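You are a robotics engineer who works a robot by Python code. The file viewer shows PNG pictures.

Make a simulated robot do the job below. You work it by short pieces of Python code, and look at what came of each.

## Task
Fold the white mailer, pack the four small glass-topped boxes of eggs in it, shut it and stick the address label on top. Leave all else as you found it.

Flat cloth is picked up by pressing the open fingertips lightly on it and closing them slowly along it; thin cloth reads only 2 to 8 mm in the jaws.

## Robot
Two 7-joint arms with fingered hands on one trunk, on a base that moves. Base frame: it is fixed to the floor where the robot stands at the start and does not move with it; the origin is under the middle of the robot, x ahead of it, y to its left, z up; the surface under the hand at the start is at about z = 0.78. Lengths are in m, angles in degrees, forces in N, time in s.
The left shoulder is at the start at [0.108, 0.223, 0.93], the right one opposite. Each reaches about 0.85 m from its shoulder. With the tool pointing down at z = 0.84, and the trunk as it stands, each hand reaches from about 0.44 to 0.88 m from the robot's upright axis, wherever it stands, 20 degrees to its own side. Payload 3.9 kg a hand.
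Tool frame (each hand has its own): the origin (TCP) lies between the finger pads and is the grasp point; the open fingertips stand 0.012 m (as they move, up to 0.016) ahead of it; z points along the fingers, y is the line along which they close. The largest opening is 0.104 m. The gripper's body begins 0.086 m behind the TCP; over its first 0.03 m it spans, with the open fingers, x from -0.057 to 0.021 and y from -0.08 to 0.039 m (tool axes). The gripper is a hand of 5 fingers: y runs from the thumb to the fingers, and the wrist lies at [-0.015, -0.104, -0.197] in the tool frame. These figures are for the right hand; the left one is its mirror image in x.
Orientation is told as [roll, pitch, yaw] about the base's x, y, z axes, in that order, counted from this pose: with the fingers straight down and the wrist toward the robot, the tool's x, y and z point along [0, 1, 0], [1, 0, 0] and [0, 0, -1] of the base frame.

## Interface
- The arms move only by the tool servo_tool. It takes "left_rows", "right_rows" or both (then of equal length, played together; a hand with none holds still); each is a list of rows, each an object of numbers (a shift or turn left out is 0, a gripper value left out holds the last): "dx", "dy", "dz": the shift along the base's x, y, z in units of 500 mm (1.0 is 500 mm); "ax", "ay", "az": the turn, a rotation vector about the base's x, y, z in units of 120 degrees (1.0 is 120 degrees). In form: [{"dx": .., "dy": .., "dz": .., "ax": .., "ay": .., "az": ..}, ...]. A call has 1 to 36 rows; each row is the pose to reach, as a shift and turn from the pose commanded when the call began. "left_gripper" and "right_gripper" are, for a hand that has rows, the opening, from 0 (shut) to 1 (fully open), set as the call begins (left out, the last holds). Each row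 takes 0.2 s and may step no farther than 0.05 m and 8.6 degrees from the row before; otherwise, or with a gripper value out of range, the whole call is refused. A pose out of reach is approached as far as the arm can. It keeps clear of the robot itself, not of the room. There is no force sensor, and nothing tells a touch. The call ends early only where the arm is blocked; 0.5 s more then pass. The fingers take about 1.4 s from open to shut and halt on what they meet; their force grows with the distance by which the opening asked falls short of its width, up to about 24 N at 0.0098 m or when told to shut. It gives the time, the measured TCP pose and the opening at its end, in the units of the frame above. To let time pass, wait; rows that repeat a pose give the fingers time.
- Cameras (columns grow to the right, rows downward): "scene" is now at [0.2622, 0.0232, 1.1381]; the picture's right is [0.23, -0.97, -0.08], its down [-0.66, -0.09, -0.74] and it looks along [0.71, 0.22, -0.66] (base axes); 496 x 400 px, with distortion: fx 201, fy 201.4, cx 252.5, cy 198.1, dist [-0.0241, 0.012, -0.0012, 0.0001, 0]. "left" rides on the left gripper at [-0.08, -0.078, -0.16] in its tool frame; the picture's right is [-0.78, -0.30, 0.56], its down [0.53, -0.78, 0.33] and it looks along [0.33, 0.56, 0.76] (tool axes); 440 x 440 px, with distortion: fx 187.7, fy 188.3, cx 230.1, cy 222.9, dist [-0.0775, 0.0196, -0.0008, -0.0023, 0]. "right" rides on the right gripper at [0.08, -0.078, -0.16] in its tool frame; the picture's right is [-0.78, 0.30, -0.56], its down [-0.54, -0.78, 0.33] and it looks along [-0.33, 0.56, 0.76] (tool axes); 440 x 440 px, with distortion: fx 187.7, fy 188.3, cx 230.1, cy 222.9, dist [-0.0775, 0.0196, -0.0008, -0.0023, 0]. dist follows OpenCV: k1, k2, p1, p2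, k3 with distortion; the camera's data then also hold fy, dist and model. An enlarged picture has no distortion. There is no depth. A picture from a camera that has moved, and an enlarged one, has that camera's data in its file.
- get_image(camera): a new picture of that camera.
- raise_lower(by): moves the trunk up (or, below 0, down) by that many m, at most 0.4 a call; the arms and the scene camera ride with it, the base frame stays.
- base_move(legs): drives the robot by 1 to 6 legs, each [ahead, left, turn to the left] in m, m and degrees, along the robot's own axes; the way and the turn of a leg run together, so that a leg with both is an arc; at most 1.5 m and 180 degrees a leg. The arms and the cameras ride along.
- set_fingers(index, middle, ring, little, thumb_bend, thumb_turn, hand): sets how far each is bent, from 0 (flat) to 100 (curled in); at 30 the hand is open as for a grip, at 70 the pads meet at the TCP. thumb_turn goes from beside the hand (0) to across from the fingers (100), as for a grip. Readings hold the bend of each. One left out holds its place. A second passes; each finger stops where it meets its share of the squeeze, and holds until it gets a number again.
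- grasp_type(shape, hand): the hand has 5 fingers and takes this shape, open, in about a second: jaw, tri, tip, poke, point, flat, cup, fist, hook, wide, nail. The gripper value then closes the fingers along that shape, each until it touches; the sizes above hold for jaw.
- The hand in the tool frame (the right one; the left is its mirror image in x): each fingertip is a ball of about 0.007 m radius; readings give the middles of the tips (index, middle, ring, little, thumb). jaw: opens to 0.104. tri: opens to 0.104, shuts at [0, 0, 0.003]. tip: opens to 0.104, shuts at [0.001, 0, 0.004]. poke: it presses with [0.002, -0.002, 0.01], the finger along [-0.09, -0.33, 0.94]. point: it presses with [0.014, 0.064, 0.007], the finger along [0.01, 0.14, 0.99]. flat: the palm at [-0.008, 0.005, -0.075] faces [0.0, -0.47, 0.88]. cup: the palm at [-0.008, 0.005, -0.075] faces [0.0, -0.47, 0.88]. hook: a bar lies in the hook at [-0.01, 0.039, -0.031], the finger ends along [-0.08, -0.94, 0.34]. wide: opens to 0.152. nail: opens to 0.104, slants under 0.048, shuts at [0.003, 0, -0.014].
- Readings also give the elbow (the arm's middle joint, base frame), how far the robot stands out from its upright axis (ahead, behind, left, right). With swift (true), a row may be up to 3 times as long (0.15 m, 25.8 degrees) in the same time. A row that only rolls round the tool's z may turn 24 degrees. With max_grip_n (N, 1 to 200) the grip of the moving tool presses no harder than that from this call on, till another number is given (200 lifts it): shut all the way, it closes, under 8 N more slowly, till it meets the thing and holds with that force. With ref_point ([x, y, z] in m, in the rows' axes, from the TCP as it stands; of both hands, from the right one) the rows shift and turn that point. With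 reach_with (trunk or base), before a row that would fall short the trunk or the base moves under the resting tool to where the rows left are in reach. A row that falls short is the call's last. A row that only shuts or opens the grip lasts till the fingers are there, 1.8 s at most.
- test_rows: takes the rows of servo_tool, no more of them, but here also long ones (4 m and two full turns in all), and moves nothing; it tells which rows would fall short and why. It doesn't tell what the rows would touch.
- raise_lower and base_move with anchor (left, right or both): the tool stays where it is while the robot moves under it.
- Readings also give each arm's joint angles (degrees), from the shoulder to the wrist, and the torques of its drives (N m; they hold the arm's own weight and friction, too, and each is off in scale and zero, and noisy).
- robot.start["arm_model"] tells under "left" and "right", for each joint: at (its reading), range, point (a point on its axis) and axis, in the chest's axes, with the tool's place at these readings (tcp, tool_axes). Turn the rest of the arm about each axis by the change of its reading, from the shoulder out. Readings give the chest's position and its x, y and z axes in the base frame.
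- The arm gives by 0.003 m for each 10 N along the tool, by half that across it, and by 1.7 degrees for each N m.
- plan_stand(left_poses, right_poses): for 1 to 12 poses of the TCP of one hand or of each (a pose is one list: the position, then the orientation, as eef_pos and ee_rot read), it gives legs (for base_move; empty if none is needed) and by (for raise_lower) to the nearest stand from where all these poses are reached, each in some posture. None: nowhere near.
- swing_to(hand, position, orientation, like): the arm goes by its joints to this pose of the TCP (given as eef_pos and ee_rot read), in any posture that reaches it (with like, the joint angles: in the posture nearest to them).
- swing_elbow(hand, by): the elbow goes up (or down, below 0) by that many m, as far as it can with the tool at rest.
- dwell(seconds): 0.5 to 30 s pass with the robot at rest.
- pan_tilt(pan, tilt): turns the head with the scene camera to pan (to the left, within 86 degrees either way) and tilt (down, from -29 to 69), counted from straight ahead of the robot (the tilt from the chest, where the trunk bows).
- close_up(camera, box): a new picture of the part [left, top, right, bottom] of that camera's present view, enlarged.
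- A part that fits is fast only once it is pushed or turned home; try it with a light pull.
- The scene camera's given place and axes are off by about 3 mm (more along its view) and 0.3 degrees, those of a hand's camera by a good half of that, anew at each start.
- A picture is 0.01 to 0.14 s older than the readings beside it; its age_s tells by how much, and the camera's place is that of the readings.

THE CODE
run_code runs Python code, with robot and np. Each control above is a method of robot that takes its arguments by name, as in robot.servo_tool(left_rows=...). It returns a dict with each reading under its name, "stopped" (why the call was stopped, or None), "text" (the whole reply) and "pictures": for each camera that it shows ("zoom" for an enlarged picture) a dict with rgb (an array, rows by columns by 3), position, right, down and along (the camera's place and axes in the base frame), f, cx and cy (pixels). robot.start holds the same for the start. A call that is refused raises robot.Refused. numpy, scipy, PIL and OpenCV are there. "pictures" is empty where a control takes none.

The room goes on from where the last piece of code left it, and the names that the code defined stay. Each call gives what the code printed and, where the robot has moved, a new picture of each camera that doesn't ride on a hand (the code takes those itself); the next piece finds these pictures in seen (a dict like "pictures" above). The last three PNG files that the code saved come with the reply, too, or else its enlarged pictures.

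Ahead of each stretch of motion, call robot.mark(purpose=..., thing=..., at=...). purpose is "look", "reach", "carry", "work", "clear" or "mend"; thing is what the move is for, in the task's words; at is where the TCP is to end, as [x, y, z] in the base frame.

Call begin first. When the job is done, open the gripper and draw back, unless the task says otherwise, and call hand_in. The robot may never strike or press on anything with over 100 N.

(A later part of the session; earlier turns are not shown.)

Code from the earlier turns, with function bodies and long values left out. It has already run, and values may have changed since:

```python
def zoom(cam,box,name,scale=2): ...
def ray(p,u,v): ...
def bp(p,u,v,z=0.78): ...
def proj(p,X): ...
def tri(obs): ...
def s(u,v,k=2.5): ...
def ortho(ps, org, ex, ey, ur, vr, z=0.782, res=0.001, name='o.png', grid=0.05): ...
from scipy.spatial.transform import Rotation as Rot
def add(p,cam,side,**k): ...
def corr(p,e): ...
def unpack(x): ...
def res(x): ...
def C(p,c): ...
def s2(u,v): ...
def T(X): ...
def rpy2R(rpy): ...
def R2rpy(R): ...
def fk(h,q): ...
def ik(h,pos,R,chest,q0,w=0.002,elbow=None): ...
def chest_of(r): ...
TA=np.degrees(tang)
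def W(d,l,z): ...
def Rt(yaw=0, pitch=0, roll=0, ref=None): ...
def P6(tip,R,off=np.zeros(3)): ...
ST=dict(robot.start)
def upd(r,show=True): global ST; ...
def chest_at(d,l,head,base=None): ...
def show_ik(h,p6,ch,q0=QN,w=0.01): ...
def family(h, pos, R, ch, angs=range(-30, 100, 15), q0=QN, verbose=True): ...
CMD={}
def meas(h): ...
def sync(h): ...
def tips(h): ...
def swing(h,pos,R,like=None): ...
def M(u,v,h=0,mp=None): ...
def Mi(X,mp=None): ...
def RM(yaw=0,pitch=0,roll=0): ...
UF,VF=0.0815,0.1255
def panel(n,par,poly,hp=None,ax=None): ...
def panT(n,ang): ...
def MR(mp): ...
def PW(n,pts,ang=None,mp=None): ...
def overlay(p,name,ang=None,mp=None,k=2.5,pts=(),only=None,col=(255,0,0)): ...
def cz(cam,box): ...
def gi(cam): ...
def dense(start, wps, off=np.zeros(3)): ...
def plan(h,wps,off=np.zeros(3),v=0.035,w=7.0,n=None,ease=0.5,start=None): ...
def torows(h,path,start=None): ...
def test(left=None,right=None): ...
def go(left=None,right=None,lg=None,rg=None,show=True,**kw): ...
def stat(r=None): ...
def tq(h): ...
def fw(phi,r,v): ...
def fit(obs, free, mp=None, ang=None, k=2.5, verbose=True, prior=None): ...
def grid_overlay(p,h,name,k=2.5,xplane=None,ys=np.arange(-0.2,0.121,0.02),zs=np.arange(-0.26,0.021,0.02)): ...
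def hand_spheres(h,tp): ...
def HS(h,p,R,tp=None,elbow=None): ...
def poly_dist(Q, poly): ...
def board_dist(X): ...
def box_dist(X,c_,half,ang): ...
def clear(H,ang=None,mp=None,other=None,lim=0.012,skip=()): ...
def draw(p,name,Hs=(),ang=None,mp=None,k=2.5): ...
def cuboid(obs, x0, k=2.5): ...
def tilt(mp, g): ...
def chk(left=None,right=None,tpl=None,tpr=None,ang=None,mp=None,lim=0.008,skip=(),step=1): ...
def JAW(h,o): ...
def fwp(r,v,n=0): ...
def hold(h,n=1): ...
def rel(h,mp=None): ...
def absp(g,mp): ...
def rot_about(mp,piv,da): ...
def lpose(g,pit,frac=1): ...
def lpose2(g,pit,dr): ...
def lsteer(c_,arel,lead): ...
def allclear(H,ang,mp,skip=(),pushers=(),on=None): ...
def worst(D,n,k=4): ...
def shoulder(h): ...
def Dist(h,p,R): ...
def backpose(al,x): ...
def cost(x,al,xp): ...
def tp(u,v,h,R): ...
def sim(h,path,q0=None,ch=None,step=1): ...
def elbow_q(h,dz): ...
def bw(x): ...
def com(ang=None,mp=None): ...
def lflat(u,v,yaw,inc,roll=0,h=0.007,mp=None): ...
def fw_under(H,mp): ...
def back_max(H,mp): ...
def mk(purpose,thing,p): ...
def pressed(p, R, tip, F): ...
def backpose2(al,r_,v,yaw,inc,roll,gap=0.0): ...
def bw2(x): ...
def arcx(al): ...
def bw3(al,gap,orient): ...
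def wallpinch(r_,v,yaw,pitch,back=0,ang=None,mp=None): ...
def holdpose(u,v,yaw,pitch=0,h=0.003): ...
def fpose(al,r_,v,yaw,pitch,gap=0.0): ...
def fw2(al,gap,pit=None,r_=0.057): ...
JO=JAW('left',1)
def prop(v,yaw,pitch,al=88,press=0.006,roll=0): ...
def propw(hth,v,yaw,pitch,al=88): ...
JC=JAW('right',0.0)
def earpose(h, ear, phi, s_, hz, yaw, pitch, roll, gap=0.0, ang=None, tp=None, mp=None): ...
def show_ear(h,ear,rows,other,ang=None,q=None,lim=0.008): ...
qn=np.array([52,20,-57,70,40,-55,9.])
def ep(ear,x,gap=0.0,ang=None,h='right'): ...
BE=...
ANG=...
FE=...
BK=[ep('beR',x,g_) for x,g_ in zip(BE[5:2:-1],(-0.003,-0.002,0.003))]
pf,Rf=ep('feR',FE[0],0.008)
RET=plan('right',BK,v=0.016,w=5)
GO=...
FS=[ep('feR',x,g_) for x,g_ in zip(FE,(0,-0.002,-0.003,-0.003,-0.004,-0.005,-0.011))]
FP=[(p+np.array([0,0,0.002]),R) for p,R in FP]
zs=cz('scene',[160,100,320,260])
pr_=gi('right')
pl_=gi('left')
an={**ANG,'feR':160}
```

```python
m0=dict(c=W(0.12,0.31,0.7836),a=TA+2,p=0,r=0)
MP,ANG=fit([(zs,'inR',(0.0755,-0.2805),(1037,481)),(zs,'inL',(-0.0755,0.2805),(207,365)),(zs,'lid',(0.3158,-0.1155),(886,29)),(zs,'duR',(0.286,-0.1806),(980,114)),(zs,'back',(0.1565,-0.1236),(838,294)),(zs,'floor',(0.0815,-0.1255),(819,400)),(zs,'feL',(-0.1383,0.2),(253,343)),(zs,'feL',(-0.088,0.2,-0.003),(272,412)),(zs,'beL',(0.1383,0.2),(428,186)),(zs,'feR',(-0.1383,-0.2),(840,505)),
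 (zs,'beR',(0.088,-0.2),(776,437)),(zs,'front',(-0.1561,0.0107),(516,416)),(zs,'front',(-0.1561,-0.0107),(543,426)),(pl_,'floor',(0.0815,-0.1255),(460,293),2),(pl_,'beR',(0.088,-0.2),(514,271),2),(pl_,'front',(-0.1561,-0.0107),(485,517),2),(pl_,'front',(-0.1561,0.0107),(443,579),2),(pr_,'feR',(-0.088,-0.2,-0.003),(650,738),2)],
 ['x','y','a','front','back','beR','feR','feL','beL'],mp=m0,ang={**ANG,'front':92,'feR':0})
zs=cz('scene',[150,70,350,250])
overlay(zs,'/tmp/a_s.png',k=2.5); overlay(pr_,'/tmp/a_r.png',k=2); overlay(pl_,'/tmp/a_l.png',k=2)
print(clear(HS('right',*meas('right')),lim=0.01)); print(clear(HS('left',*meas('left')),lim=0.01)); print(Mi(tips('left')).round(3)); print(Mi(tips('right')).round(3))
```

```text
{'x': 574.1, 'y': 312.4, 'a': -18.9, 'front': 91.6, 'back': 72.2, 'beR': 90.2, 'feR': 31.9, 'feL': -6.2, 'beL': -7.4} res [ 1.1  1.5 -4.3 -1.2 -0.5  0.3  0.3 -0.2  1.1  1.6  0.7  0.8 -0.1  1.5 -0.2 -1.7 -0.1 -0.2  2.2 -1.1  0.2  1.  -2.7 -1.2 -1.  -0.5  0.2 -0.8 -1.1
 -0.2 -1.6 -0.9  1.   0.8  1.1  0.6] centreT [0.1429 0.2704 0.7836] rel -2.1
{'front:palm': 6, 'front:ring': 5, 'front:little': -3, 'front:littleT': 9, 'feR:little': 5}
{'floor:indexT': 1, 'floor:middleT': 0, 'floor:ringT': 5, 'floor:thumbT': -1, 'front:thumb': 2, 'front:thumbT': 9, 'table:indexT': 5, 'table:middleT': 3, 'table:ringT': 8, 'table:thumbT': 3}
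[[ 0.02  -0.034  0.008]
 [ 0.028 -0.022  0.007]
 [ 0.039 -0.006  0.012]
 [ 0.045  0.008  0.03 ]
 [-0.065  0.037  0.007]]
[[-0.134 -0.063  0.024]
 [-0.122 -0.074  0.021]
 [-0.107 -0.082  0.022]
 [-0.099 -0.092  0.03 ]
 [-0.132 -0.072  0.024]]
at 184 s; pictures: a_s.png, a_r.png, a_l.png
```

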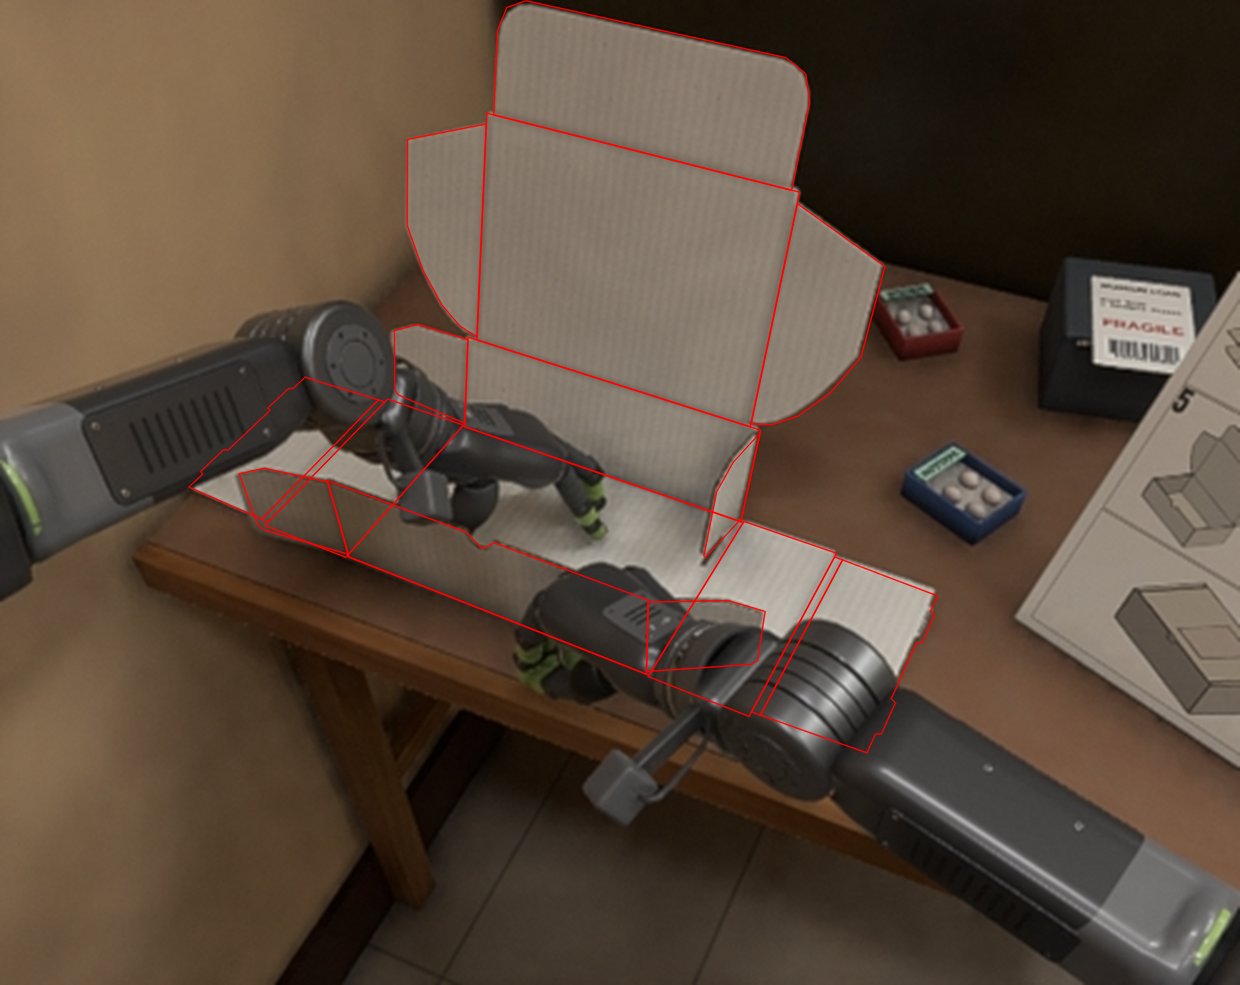

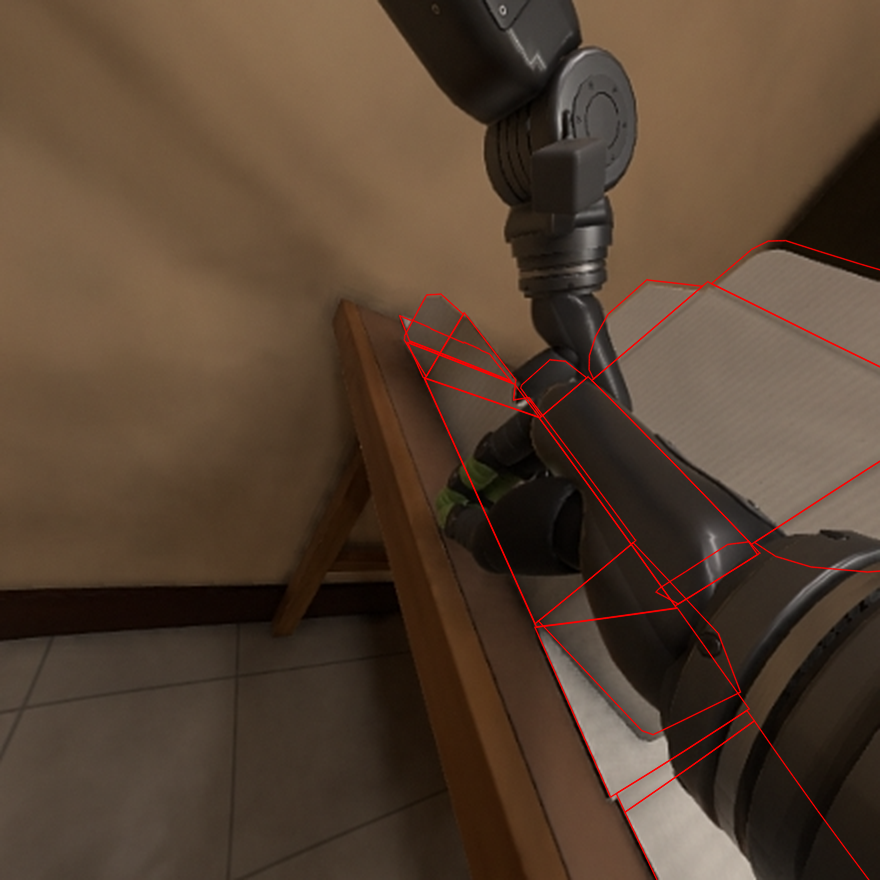

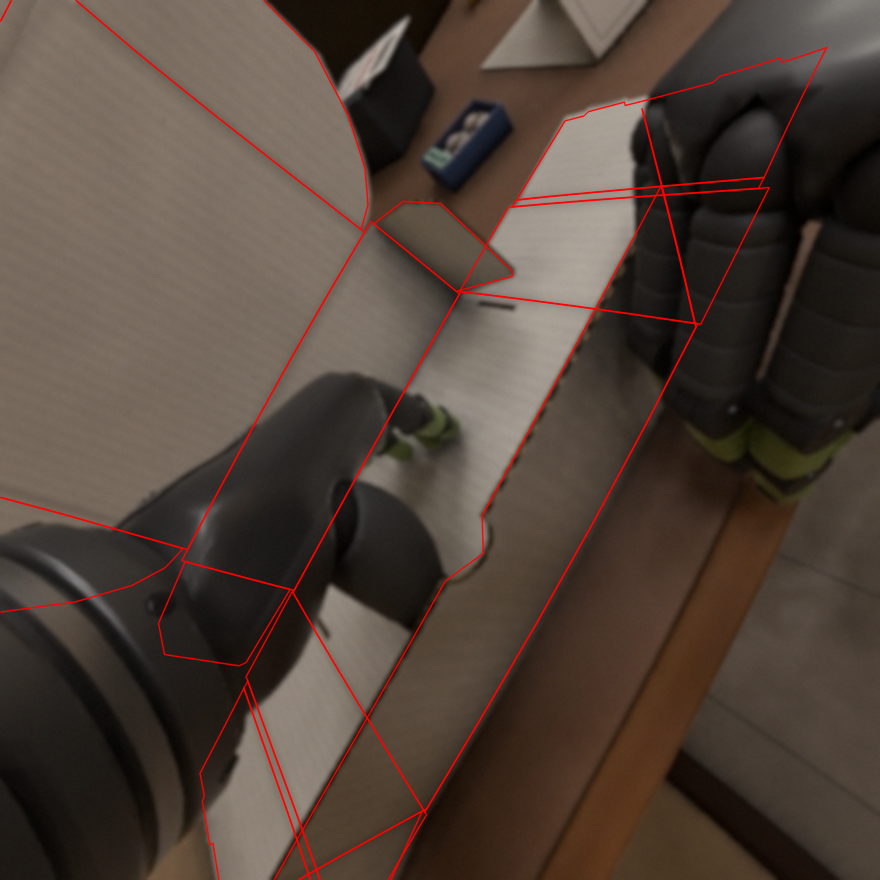

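```python
ch=chest_of(ST)
MT=dict(c=W(0.055,0.41,0.7836),a=TA-15,p=0,r=0)
ANGr={**ANG,'front':85}
pL,RL=CMD['left']; print(Mi(pL))
Rp_=RM(-4,-4); pg=PW('front',[(-UF-0.048,-0.015,-0.0015)],ANGr)[0]
PL=plan('left',[(pL+np.array([0.003,0,0.05]),RL),(M(-0.02,0.0,0.10),RM(-22,2)),(pg+np.array([0,0,0.05])+M(0.02,0,0)-M(0,0,0),Rp_),(pg,Rp_)],v=0.035)
# right hand waits in front of where the ear will be
ANGe={**ANGr,'feR':30}
FE=[(30,0.066,0.026,58,-34,-4),(55,0.066,0.026,64,-34,-2),(80,0.064,0.025,72,-33,0),(105,0.062,0.024,80,-31,3),(130,0.061,0.023,88,-28,8),(160,0.06,0.022,94,-26,12)]
for x in FE:
    p,R,an,c=earpose('right','feR',*x,ang=ANGe,mp=MT); q,e,er,pts=ik('right',p,R,ch,qn); print(x[0],c,Mi(p,MT).round(3),T(p).round(3),q.round(0),clear(HS('right',p,R,JC,pts[3]),an,MT,lim=0.006,skip=('feR',)))
pw,Rw=earpose('right','feR',*FE[0],gap=0.05,ang=ANGe,mp=MT)[:2]; pw=pw+np.array([0,0,0.01]); print(T(pw))
pR,RR=CMD['right']
PR=plan('right',[(pR+W(-0.04,0.03,0.004)-W(0,0,0),RR),(W(-0.085,0.48,0.815),Rt(52,-30,3)),(pw,Rw)],v=0.035)
chk(left=PL,right=PR,tpl=JO,tpr=JC,ang=ANGr,lim=0.008,skip=('floor',)); sim('left',PL,step=3); sim('right',PR,step=3)
print(clear(HS('left',pg,Rp_,JAW('left',0.03)),ANGr,lim=0.008))
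```

```text
[-0.0357  0.0007 -0.01  ]
30 ('middle', np.float64(0.069), np.float64(0.063)) [-0.08  -0.198  0.026] [-0.074  0.58   0.81 ] [-22.  16. -22. 128.  -5. -29.   6.] {}
55 ('middle', np.float64(0.076), np.float64(0.06)) [-0.048 -0.188  0.026] [-0.04   0.579  0.81 ] [-11.  28. -25. 123.   9. -28.   9.] {}
80 ('middle', np.float64(0.08), np.float64(0.057)) [-0.026 -0.163  0.025] [-0.012  0.561  0.809] [  6.  38. -37. 116.  23. -23.  10.] {}
105 ('index', np.float64(0.064), np.float64(0.054)) [-0.017 -0.132  0.024] [0.004 0.533 0.808] [ 27.  44. -57. 107.  42. -17.   6.] {'beR:ring': -6, 'beR:ringT': -4, 'beR:little': 3, 'beR:littleT': 5}
130 ('index', np.float64(0.064), np.float64(0.029)) [-0.021 -0.103  0.023] [0.008 0.504 0.807] [ 27.  34. -46.  98.  79. -33. -34.] {'beR:palm': 2, 'beR:little': -6}
160 ('indexT', np.float64(0.064), np.float64(0.02)) [-0.042 -0.075  0.022] [-0.005  0.471  0.806] [ 29.  25. -42.  91.  82. -46. -40.] {'beR:palm': 2}
[-0.122   0.5933  0.8196]
0 {'L': {'front:thumb': -8, 'front:thumbT': -7, 'table:indexT': -1, 'table:middleT': -1, 'table:ringT': 3, 'table:thumbT': -1}, 'R': {'front:little': -2, 'feR:little': 4}}
1 {'L': {'front:thumb': -4, 'front:thumbT': -7}}
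2 {'L': {'front:thumb': 5, 'front:thumbT': 0}}
end q {'left': array([ 75.,  44., -94.,  91.,  50., -40.,  42.]), 'right': array([-24.,  29., -34., 134., -32., -33.,  37.])}
0 [ 71.  30. -87.  54. 103. -42. -39.] [-0.26  0.17  1.08] 
3 [ 83.  32. -92.  64.  93. -46. -11.] [-0.25  0.16  1.14] 
6 [ 80.  43. -93.  91.  57. -43.  38.] [-0.3   0.12  1.13] 
8 [ 75.  44. -94.  91.  50. -40.  42.] [-0.32  0.12  1.11] 
min elbow l 0.115
0 [ 41.  15. -65.  86.  35. -29.  18.] [-0.13  0.82  0.94] 
3 [ 21.  23. -55. 110.  11. -38.  27.] [-0.21  0.89  0.89] 
6 [ -2.  27. -45. 126. -13. -40.  32.] [-0.32  0.95  0.88] 
9 [-24.  29. -34. 134. -32. -33.  37.] [-0.42  0.99  0.91] 
min elbow l 0.821
{'front:index': 5, 'front:indexT': 0, 'front:middleT': 1, 'front:ringT': 3, 'front:littleT': 3, 'front:thumbT': 0}
at 184 s; pictures: none, as the robot has not moved
```

```python
pm_,Rm_=meas('left')
PL=plan('left',[(pm_+np.array([0.002,0,0.0]),RL)],n=1)
PL+=plan('left',[(pm_+np.array([0.003,0,0.05]),RL),(M(-0.018,0.0,0.105),RM(-22,2)),(pg+np.array([0,0,0.052])+M(0.015,0,0)-M(0,0,0),Rp_),(pg,Rp_)],v=0.035,start=PL[-1])
pw1=pw+np.array([0.07,0,0])
PR=plan('right',[(pR+W(-0.03,0.04,0.004)-W(0,0,0),RR),(pw1,Rw)],v=0.035)
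chk(left=hold('left',2)+PL,right=PR,tpl=JO,tpr=JC,ang=ANGr,lim=0.004,skip=('floor',))
mk('mend','white mailer (bring it back to the table edge)',pg)
r=go(left=hold('left',2)+PL,right=PR)
zs=cz('scene',[150,70,350,250]); pr_=gi('right'); pl_=gi('left')
overlay(zs,'/tmp/a_s.png',ANGr,k=2.5); overlay(pr_,'/tmp/a_r.png',ANGr,k=2); overlay(pl_,'/tmp/a_l.png',ANGr,k=2)
```

```text
0 {'L': {'front:thumb': -9, 'table:index': -7, 'table:indexT': -7, 'table:middle': -6, 'table:middleT': -7, 'table:ring': -3, 'table:ringT': -7, 'table:thumb': -6, 'table:thumbT': -8}, 'R': {'front:little': -6, 'feR:little': 2}}
1 {'L': {'front:thumb': -9, 'table:index': -7, 'table:indexT': -7, 'table:middle': -6, 'table:middleT': -7, 'table:ring': -3, 'table:ringT': -7, 'table:thumb': -6, 'table:thumbT': -8}}
2 {'L': {'front:thumb': 3, 'front:thumbT': 0, 'table:indexT': 2, 'table:middleT': 2, 'table:thumbT': 2}}
3 {'L': {'front:thumbT': 2}}
end q {'left': array([ 75.,  44., -94.,  91.,  50., -40.,  42.]), 'right': array([-10.,  29., -35., 127., -20., -36.,  35.])}
left T [0.0568 0.2829 0.8298] err mm [ 1.3 -1.2 -1.5] deg [ 0.1 -0.2  0.1] w 0.1027 elb [-0.31  0.11  1.13] q [  80   44 -102   92   49  -37   47]
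right T [-0.0553  0.5741  0.8166] err mm [-0.6 -0.9 -3. ] deg [ 0.1  0.4 -0.2] w 0.0002 elb [-0.34  0.98  0.89] q [ -9  30 -36 128 -22 -37  37]
t 188.1
at 188 s; pictures: scene, a_s.png, a_r.png, a_l.png
```

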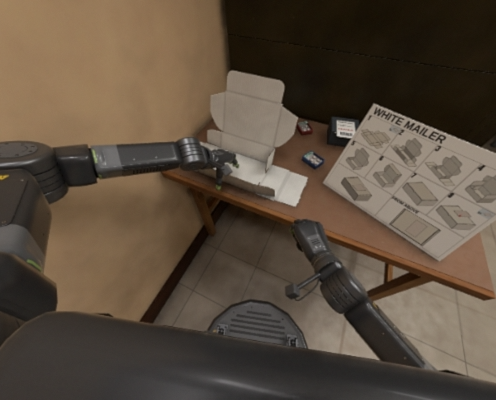

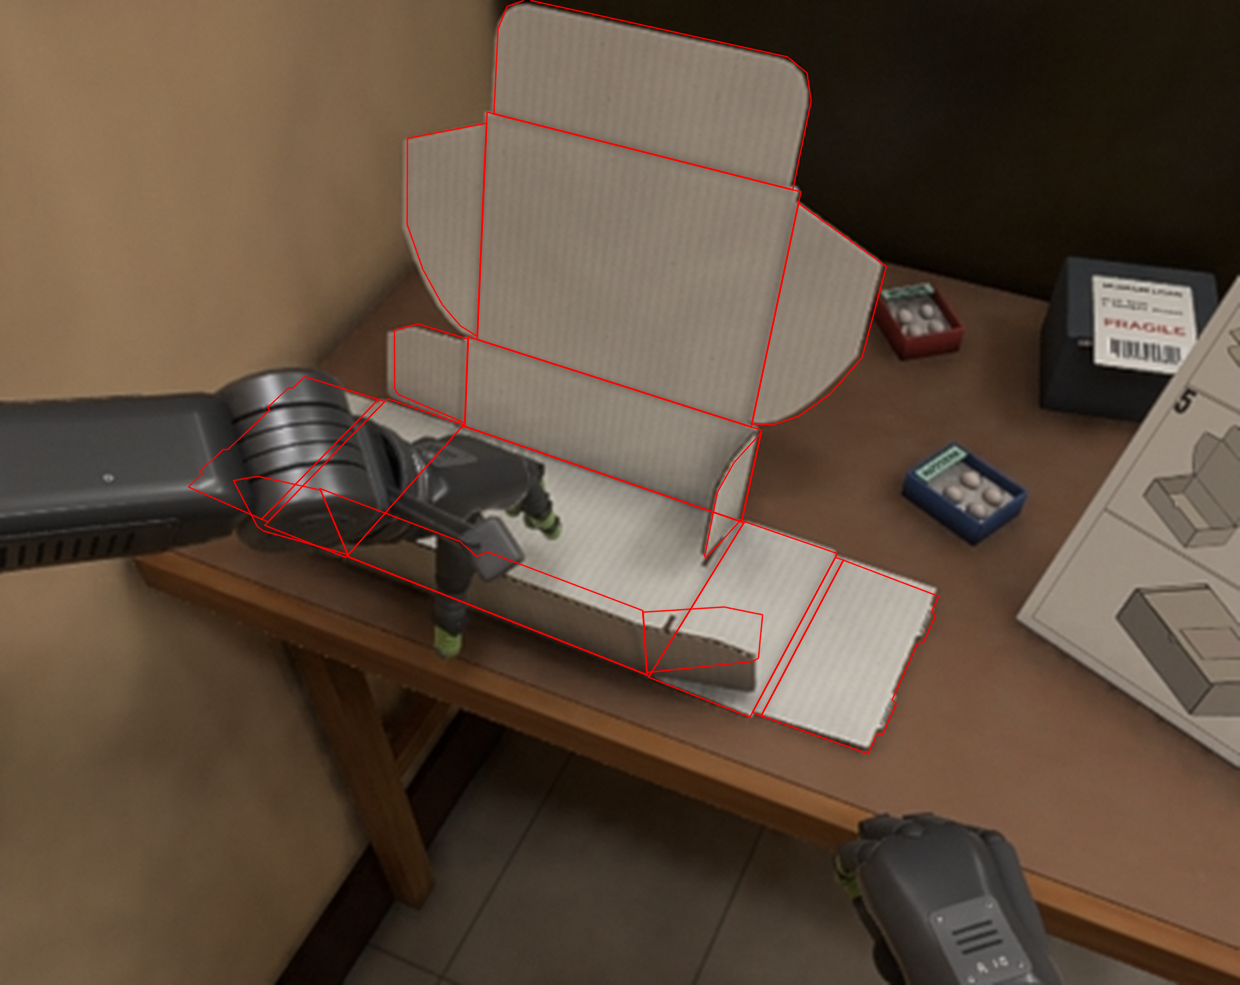

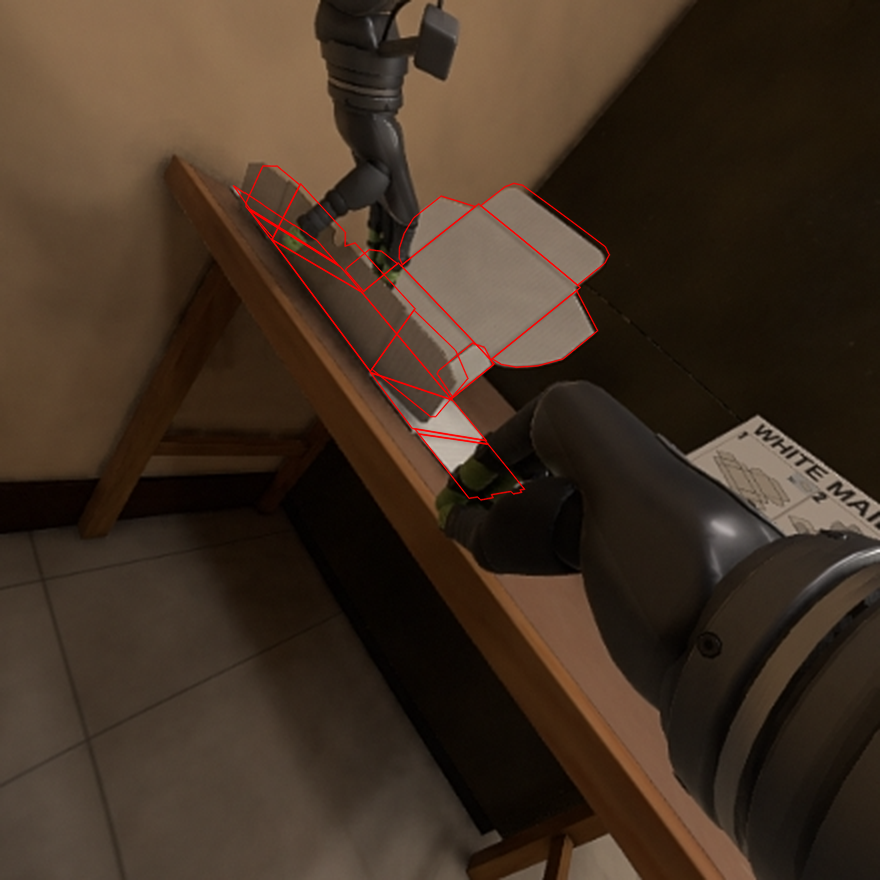

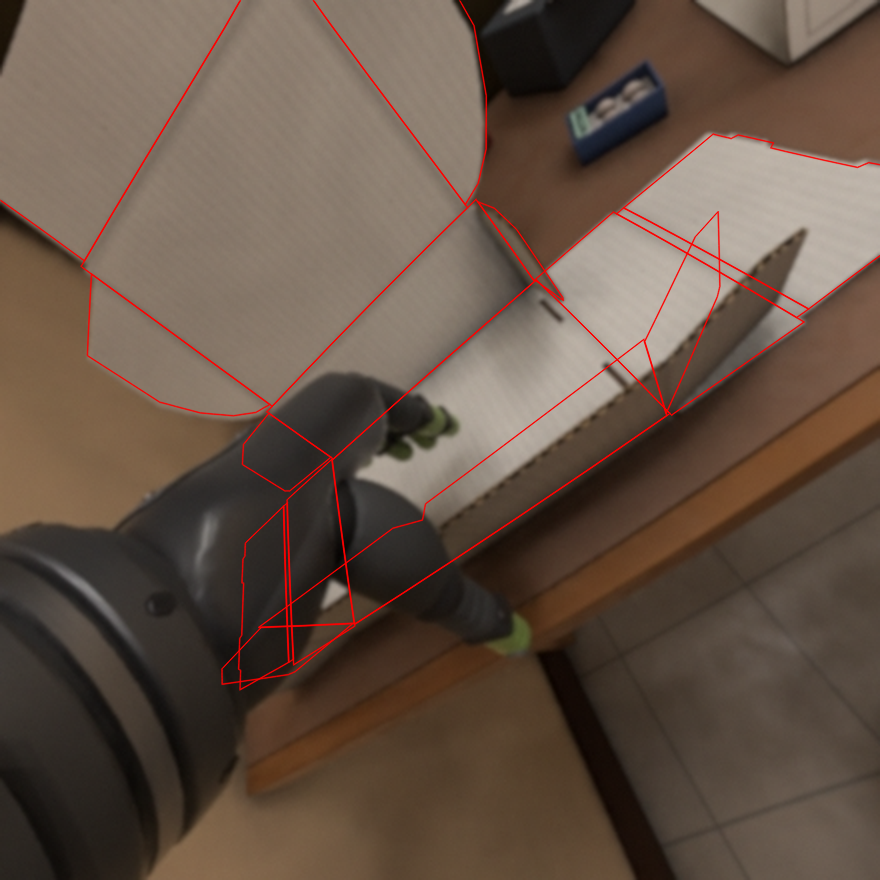

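```python
pg2=pg+M(-0.004,0,0)-M(0,0,0)
r=go(left=[(pg2,Rp_)]*2,lg=0.0,show=False); r=go(left=hold('left',1),lg=0.0,show=False); print(ST['left_grip_width'],ST['t'])
g_=Mi(pg2)
pe=M(*g_,MT); Re=Rt(-4-3,-4,0,ref=MT['a'])
mk('carry','white mailer',pe)
r=upd(robot.base_move(legs=[[-0.07,0,0]]),False); print(r['stopped'],ST['robot x, y, heading']); sync('left'); sync('right'); ch=chest_of(ST)
print(T(meas('left')[0]),T(pe))
PL=plan('left',[(pe,Re)],v=0.022,w=4); sim('left',PL,step=3)
r=go(left=PL)
zs=cz('scene',[150,70,350,250]); pr_=gi('right'); pl_=gi('left')
ANG.update(front=82,feR=12); MP=dict(MT)
overlay(zs,'/tmp/a_s.png',k=2.5); overlay(pr_,'/tmp/a_r.png',k=2); overlay(pl_,'/tmp/a_l.png',k=2)
```

```text
0.0694 189.8
None [-0.1405, 0.1551, 0.3]
[-0.015   0.3022  0.8312] [-0.037   0.4009  0.8313]
0 [  80.   44. -102.   94.   49.  -37.   47.] [-0.38  0.13  1.12] 
3 [  80.   41. -103.   97.   49.  -36.   43.] [-0.36  0.14  1.12] 
5 [  80.   39. -103.   99.   50.  -36.   41.] [-0.35  0.15  1.12] 
min elbow l 0.134
left T [-0.0383  0.4026  0.8289] err mm [-1.8 -1.2 -2.4] deg [ 0.  -0.3  0.4] w 0.0264 elb [-0.35  0.15  1.12] q [  80   39 -103  100   48  -37   43]
right T [-0.1217  0.5936  0.8168] err mm [0.  0.1 0.1] deg [0. 0. 0.] w 0.0002 elb [-0.41  1.    0.89] q [ -9  30 -36 128 -21 -37  37]
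t 196.9
at 197 s; pictures: scene, a_s.png, a_r.png, a_l.png
```

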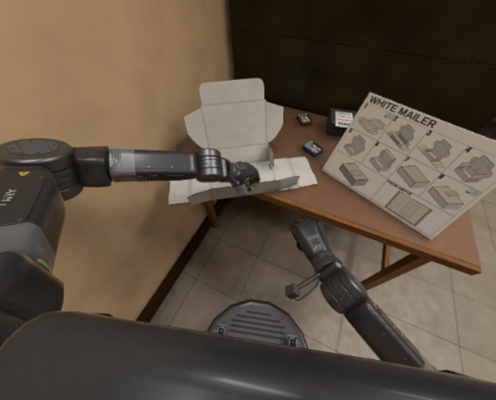

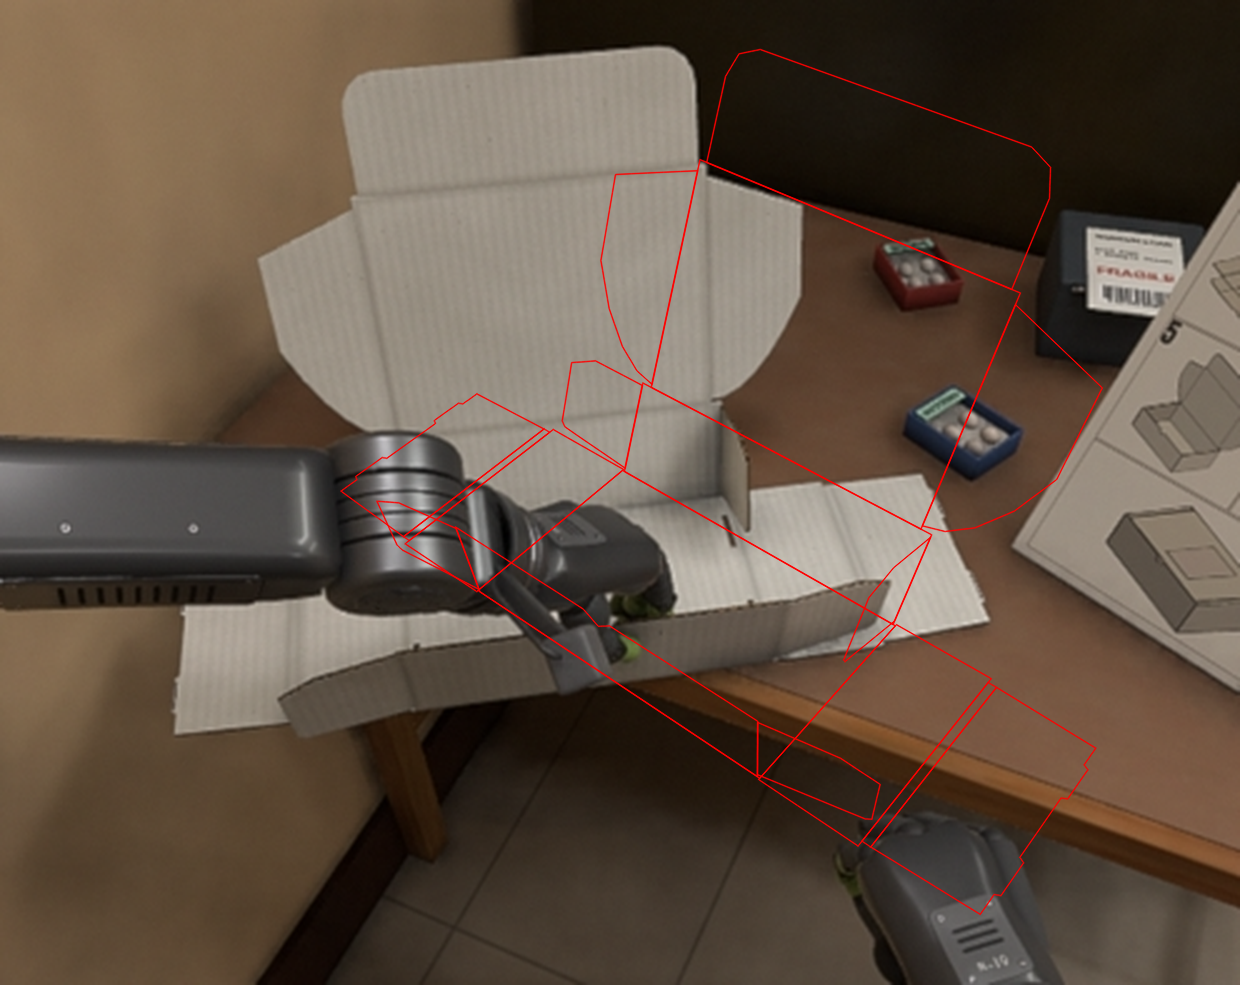

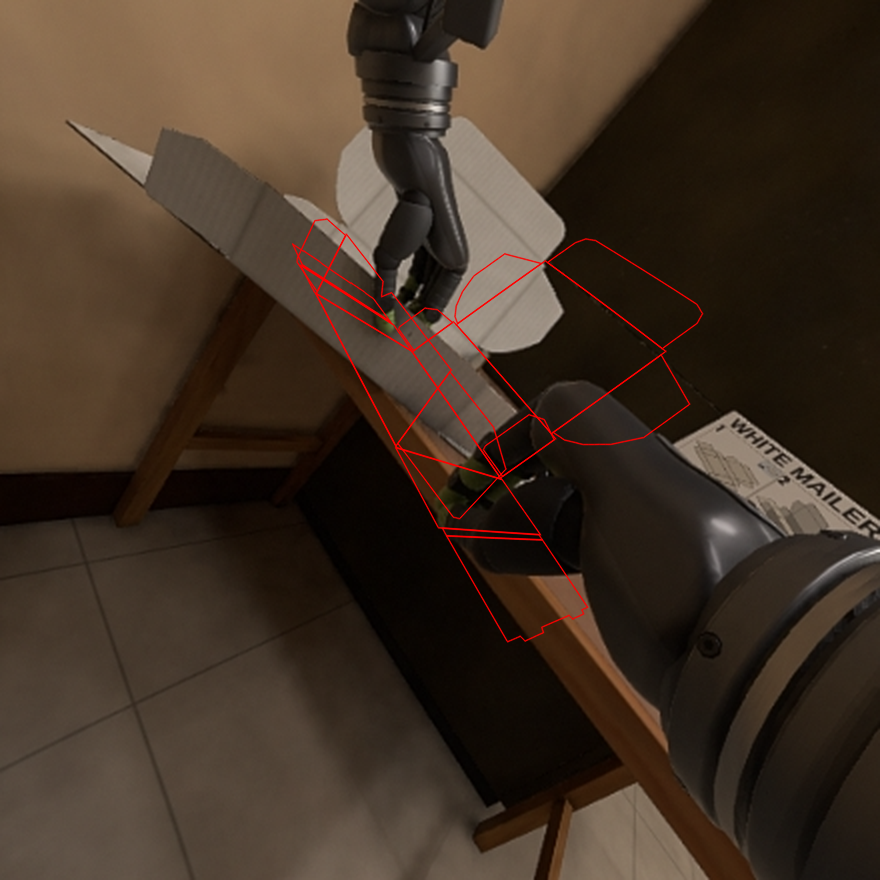

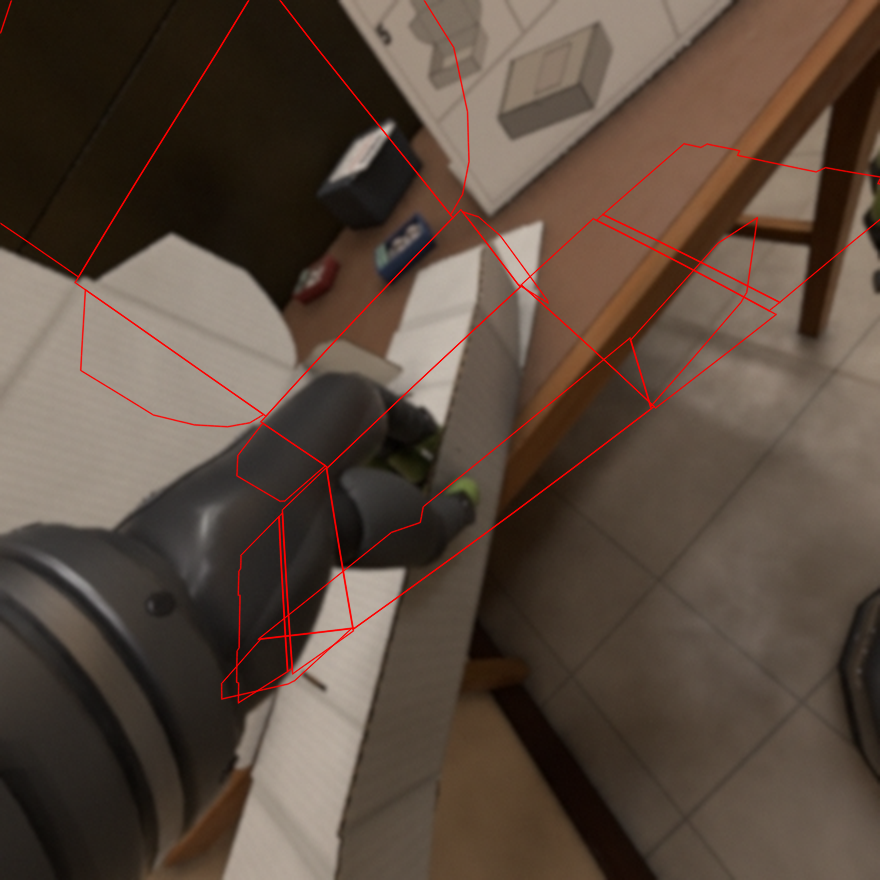

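```python
m0=dict(c=W(0.04,0.35,0.7836),a=TA+27,p=0,r=0)
MP,ANG=fit([(zs,'inR',(0.0755,-0.2805),(922,475)),(zs,'inR',(-0.0755,-0.2805),(989,622)),(zs,'inL',(-0.0755,0.2805),(175,733)),(zs,'lid',(0.3158,-0.1155),(704,165)),(zs,'lid',(0.3158,0.1155),(352,197)),(zs,'duR',(0.286,-0.1806),(801,206)),(zs,'duL',(0.286,0.1806),(259,261)),(zs,'back',(0.1565,-0.1236),(723,403)),(zs,'feL',(-0.1383,0.2),(279,697)),(zs,'feR',(-0.1383,-0.2),(890,581)),
 (zs,'beR',(0.088,-0.2),(746,529)),(zs,'front',(-0.1561,0.1236),(415,647)),(zs,'front',(-0.1561,-0.1236),(752,602)),(pr_,'inL',(-0.0755,0.2805),(67,122),2),(pl_,'inR',(-0.0755,-0.2805),(543,222),2)],
 ['x','y','a','p','r','front','back','beR','feR','feL'],mp=m0)
overlay(zs,'/tmp/a_s.png',k=2.5); overlay(pl_,'/tmp/a_l.png',k=2)
print(ST['left_fingertips'],ST['left_bend']); print(Mi(tips('left')).round(3)); print(T(com()[0]))
print([T(x).round(3) for x in PW('inR',[(0.0755,-0.2805),(-0.0755,-0.2805)])],[T(x).round(3) for x in PW('inL',[(0.0755,0.2805),(-0.0755,0.2805)])])
```

```text
{'x': 452.5, 'y': 279.6, 'a': 16.7, 'p': 0.5, 'r': -0.6, 'front': 86.4, 'back': 70.1, 'beR': 90.6, 'feR': 9.5, 'feL': -11.3} res [ 0.7  0.3  0.1  0.8 -0.2  0.1  0.9 -1.1 -1.8  0.2  0.8 -1.6 -1.4 -1.4  0.1 -1.2 -1.7  0.4  0.  -0.   0.   0.4 -9.7 -0.5 13.3 -3.  -0.2 -0.2  0.4
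  0.7] centreT [0.036  0.3368 0.7836] rel 33.5
[[-0.0036, 0.0348, 0.0073], [0.0109, 0.0136, 0.0029], [0.0267, 0.0293, 0.0001], [0.042, 0.0327, -0.0114], [-0.0048, 0.0087, -0.0029]] [46.0, 68.0, 54.0, 53.0, 77.0, 100.0]
[[-0.081 -0.045  0.041]
 [-0.081 -0.019  0.043]
 [-0.06  -0.023  0.047]
 [-0.046 -0.016  0.059]
 [-0.097 -0.024  0.049]]
[0.0725 0.3108 0.8469]
[array([0.254, 0.529, 0.787]), array([0.128, 0.612, 0.786])] [array([-0.056,  0.061,  0.781]), array([-0.182,  0.145,  0.78 ])]
at 197 s; pictures: a_s.png, a_l.png
```

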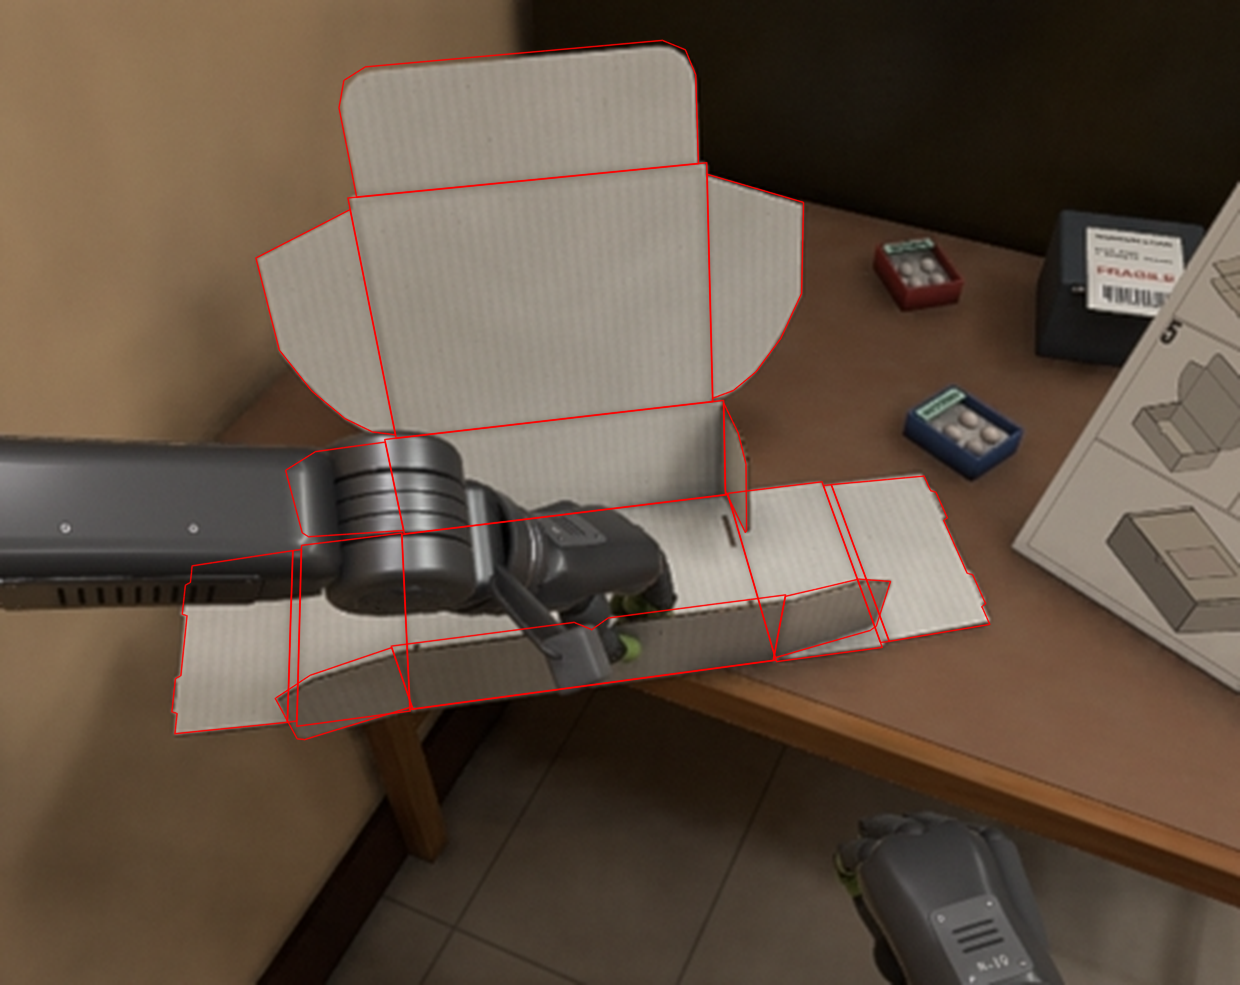

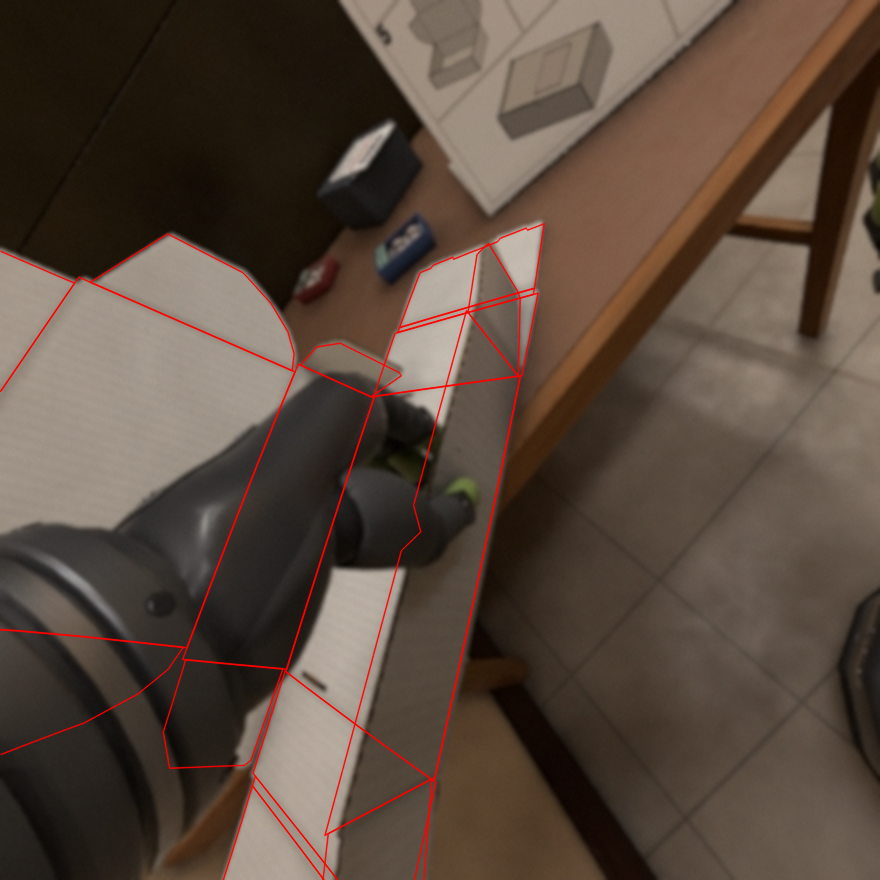

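```python
MP['p']=0; MP['r']=0
piv=M(-0.087,-0.027,0)
def about(mp,piv,da):
    Rz=Rot.from_euler('z',da,degrees=True).as_matrix(); c_=piv+Rz@(mp['c']-piv); c_[2]=mp['c'][2]
    return dict(c=c_,a=mp['a']+da,p=0,r=0)
HLn=HS('left',*meas('left'),None,np.array(ST['left_elbow']))
def hookpose(mp,v,R,gap=0):
    an={**ANG,'feR':4}
    for u in np.arange(0.0,-0.09,-0.001):
        p=M(u,v,0.035,mp); H=HS('right',p,R,JC); D=allclear(H,an,mp); d=np.minimum(D['feR'],D['front'])
        if d.min()<0:
            i=int(d.argmin()); return M(u+gap,v,0.035,mp),R,H[0][i],Mi(H[1][i],mp).round(3)
HK=[]
for da,yw,pit in((0,75,0),(-12,72,-3),(-24,69,-6),(-36,66,-8),(-49,63,-10)):
    mp=about(MP,piv,da); o=hookpose(mp,-0.145,Rt(yw,pit,0)); HK.append(o[:2]); q,e,er,pts=ik('right',*o[:2],ch,qn)
    print(da,o[2:],Mi(o[0],mp).round(3),T(o[0]).round(3),q.round(0),clear(HS('right',*o[:2],JC,pts[3]),ANG,mp,HLn,lim=0.015,skip=('feR','front')))
print(T(mp['c']),mp['a']-TA)
ps=hookpose(MP,-0.145,HK[0][1],0.008)[0]
APP=plan('right',[(W(-0.03,0.57,0.885),Rt(62,-15)),(M(-0.085,-0.17,0.108),Rt(72,-4)),(ps+np.array([0,0,0.062]),HK[0][1]),(ps,HK[0][1])],v=0.035)
chk(right=APP,tpr=JC,lim=0.012); sim('right',APP,step=3)
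```

```text
0 ('thumb', array([-0.072, -0.165,  0.07 ])) [-0.047 -0.145  0.035] [0.077 0.484 0.819] [ 57.  13. -52.  60.  64. -61. -28.] {}
-12 ('thumb', array([-0.071, -0.17 ,  0.068])) [-0.049 -0.145  0.035] [0.057 0.503 0.819] [ 53.  21. -54.  73.  62. -57. -19.] {}
-24 ('thumb', array([-0.071, -0.175,  0.067])) [-0.052 -0.145  0.035] [0.032 0.518 0.819] [ 49.  27. -56.  84.  59. -53. -10.] {}
-36 ('thumb', array([-0.071, -0.178,  0.065])) [-0.056 -0.145  0.035] [0.004 0.527 0.819] [ 46.  31. -57.  94.  52. -51.   0.] {}
-49 ('thumb', array([-0.07 , -0.181,  0.064])) [-0.061 -0.145  0.035] [-0.028  0.528  0.819] [ 41.  33. -57. 103.  42. -51.  10.] {}
[0.0694 0.4046 0.7836] -15.490927127715981
10 {'R': {'feR:thumb': 10}}
11 {'R': {'feR:thumb': 3}}
end q {'left': array([  80.,   39., -103.,   99.,   50.,  -36.,   41.]), 'right': array([ 59.,  13., -55.,  57.,  66., -59., -29.])}
0 [ -3.  33. -38. 128. -13. -40.  35.] [-0.37  1.    0.9 ] 
3 [ 30.  42. -46. 120.  35. -51.  18.] [-0.23  1.    0.96] 
6 [ 52.  31. -50.  93.  61. -61.  -7.] [-0.15  0.92  1.  ] 
9 [ 63.  14. -54.  62.  66. -64. -24.] [-0.12  0.81  1.03] 
11 [ 59.  13. -55.  57.  66. -59. -29.] [-0.13  0.81  1.02] 
min elbow l 0.808
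at 197 s; pictures: none, as the robot has not moved
```

```python
mk('mend','white mailer (turn it back square)',HK[-1][0])
ps=hookpose(MP,-0.145,HK[0][1],0.014)[0]
APP=plan('right',[(W(-0.03,0.57,0.885),Rt(62,-15)),(M(-0.075,-0.165,0.108),Rt(72,-4)),(ps+np.array([0,0,0.062]),HK[0][1]),(ps,HK[0][1])],v=0.035)
sh=W(-0.012,0.004,0)-W(0,0,0)
mp=about(MP,piv,-53); HK2=HK[:-1]+[hookpose(mp,-0.145,Rt(63,-10,0))[:2]]
HK2=[(p+sh*k/4,R) for k,(p,R) in enumerate(HK2)]
PU=plan('right',HK2,v=0.018,start=APP[-1])
pL,RL=CMD['left']
PL=hold('left',len(APP))+plan('left',[(pL+sh,RL)],n=len(PU))
r=go(left=PL,right=APP+PU)
MPo=dict(MP); MP=about(MP,piv,-49); MP['c']=MP['c']+sh
zs=cz('scene',[150,70,350,250]); pr_=gi('right'); pl_=gi('left')
overlay(zs,'/tmp/a_s.png',k=2.5); overlay(pr_,'/tmp/a_r.png',k=2); overlay(pl_,'/tmp/a_l.png',k=2); print(ST['left_fingertips'])
```

```text
left T [-0.0487  0.4037  0.8305] err mm [ 0.5  1.  -0.8] deg [-0.  -0.4 -0.1] w 0.0266 elb [-0.36  0.14  1.12] q [  79   41 -102  103   46  -38   44]
right T [-0.0512  0.5312  0.8186] err mm [-0.1 -0.9  0. ] deg [-0.1  0.1  0.1] w 0.0002 elb [-0.2   0.94  0.96] q [ 38  34 -56 108  38 -54  14]
t 202.6 
[[-0.0051, 0.0334, 0.0067], [0.0101, 0.0171, 0.0033], [0.0266, 0.0273, -0.0006], [0.0414, 0.031, -0.0121], [0.0009, 0.0063, -0.0009]]
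at 203 s; pictures: scene, a_s.png, a_r.png, a_l.png
```

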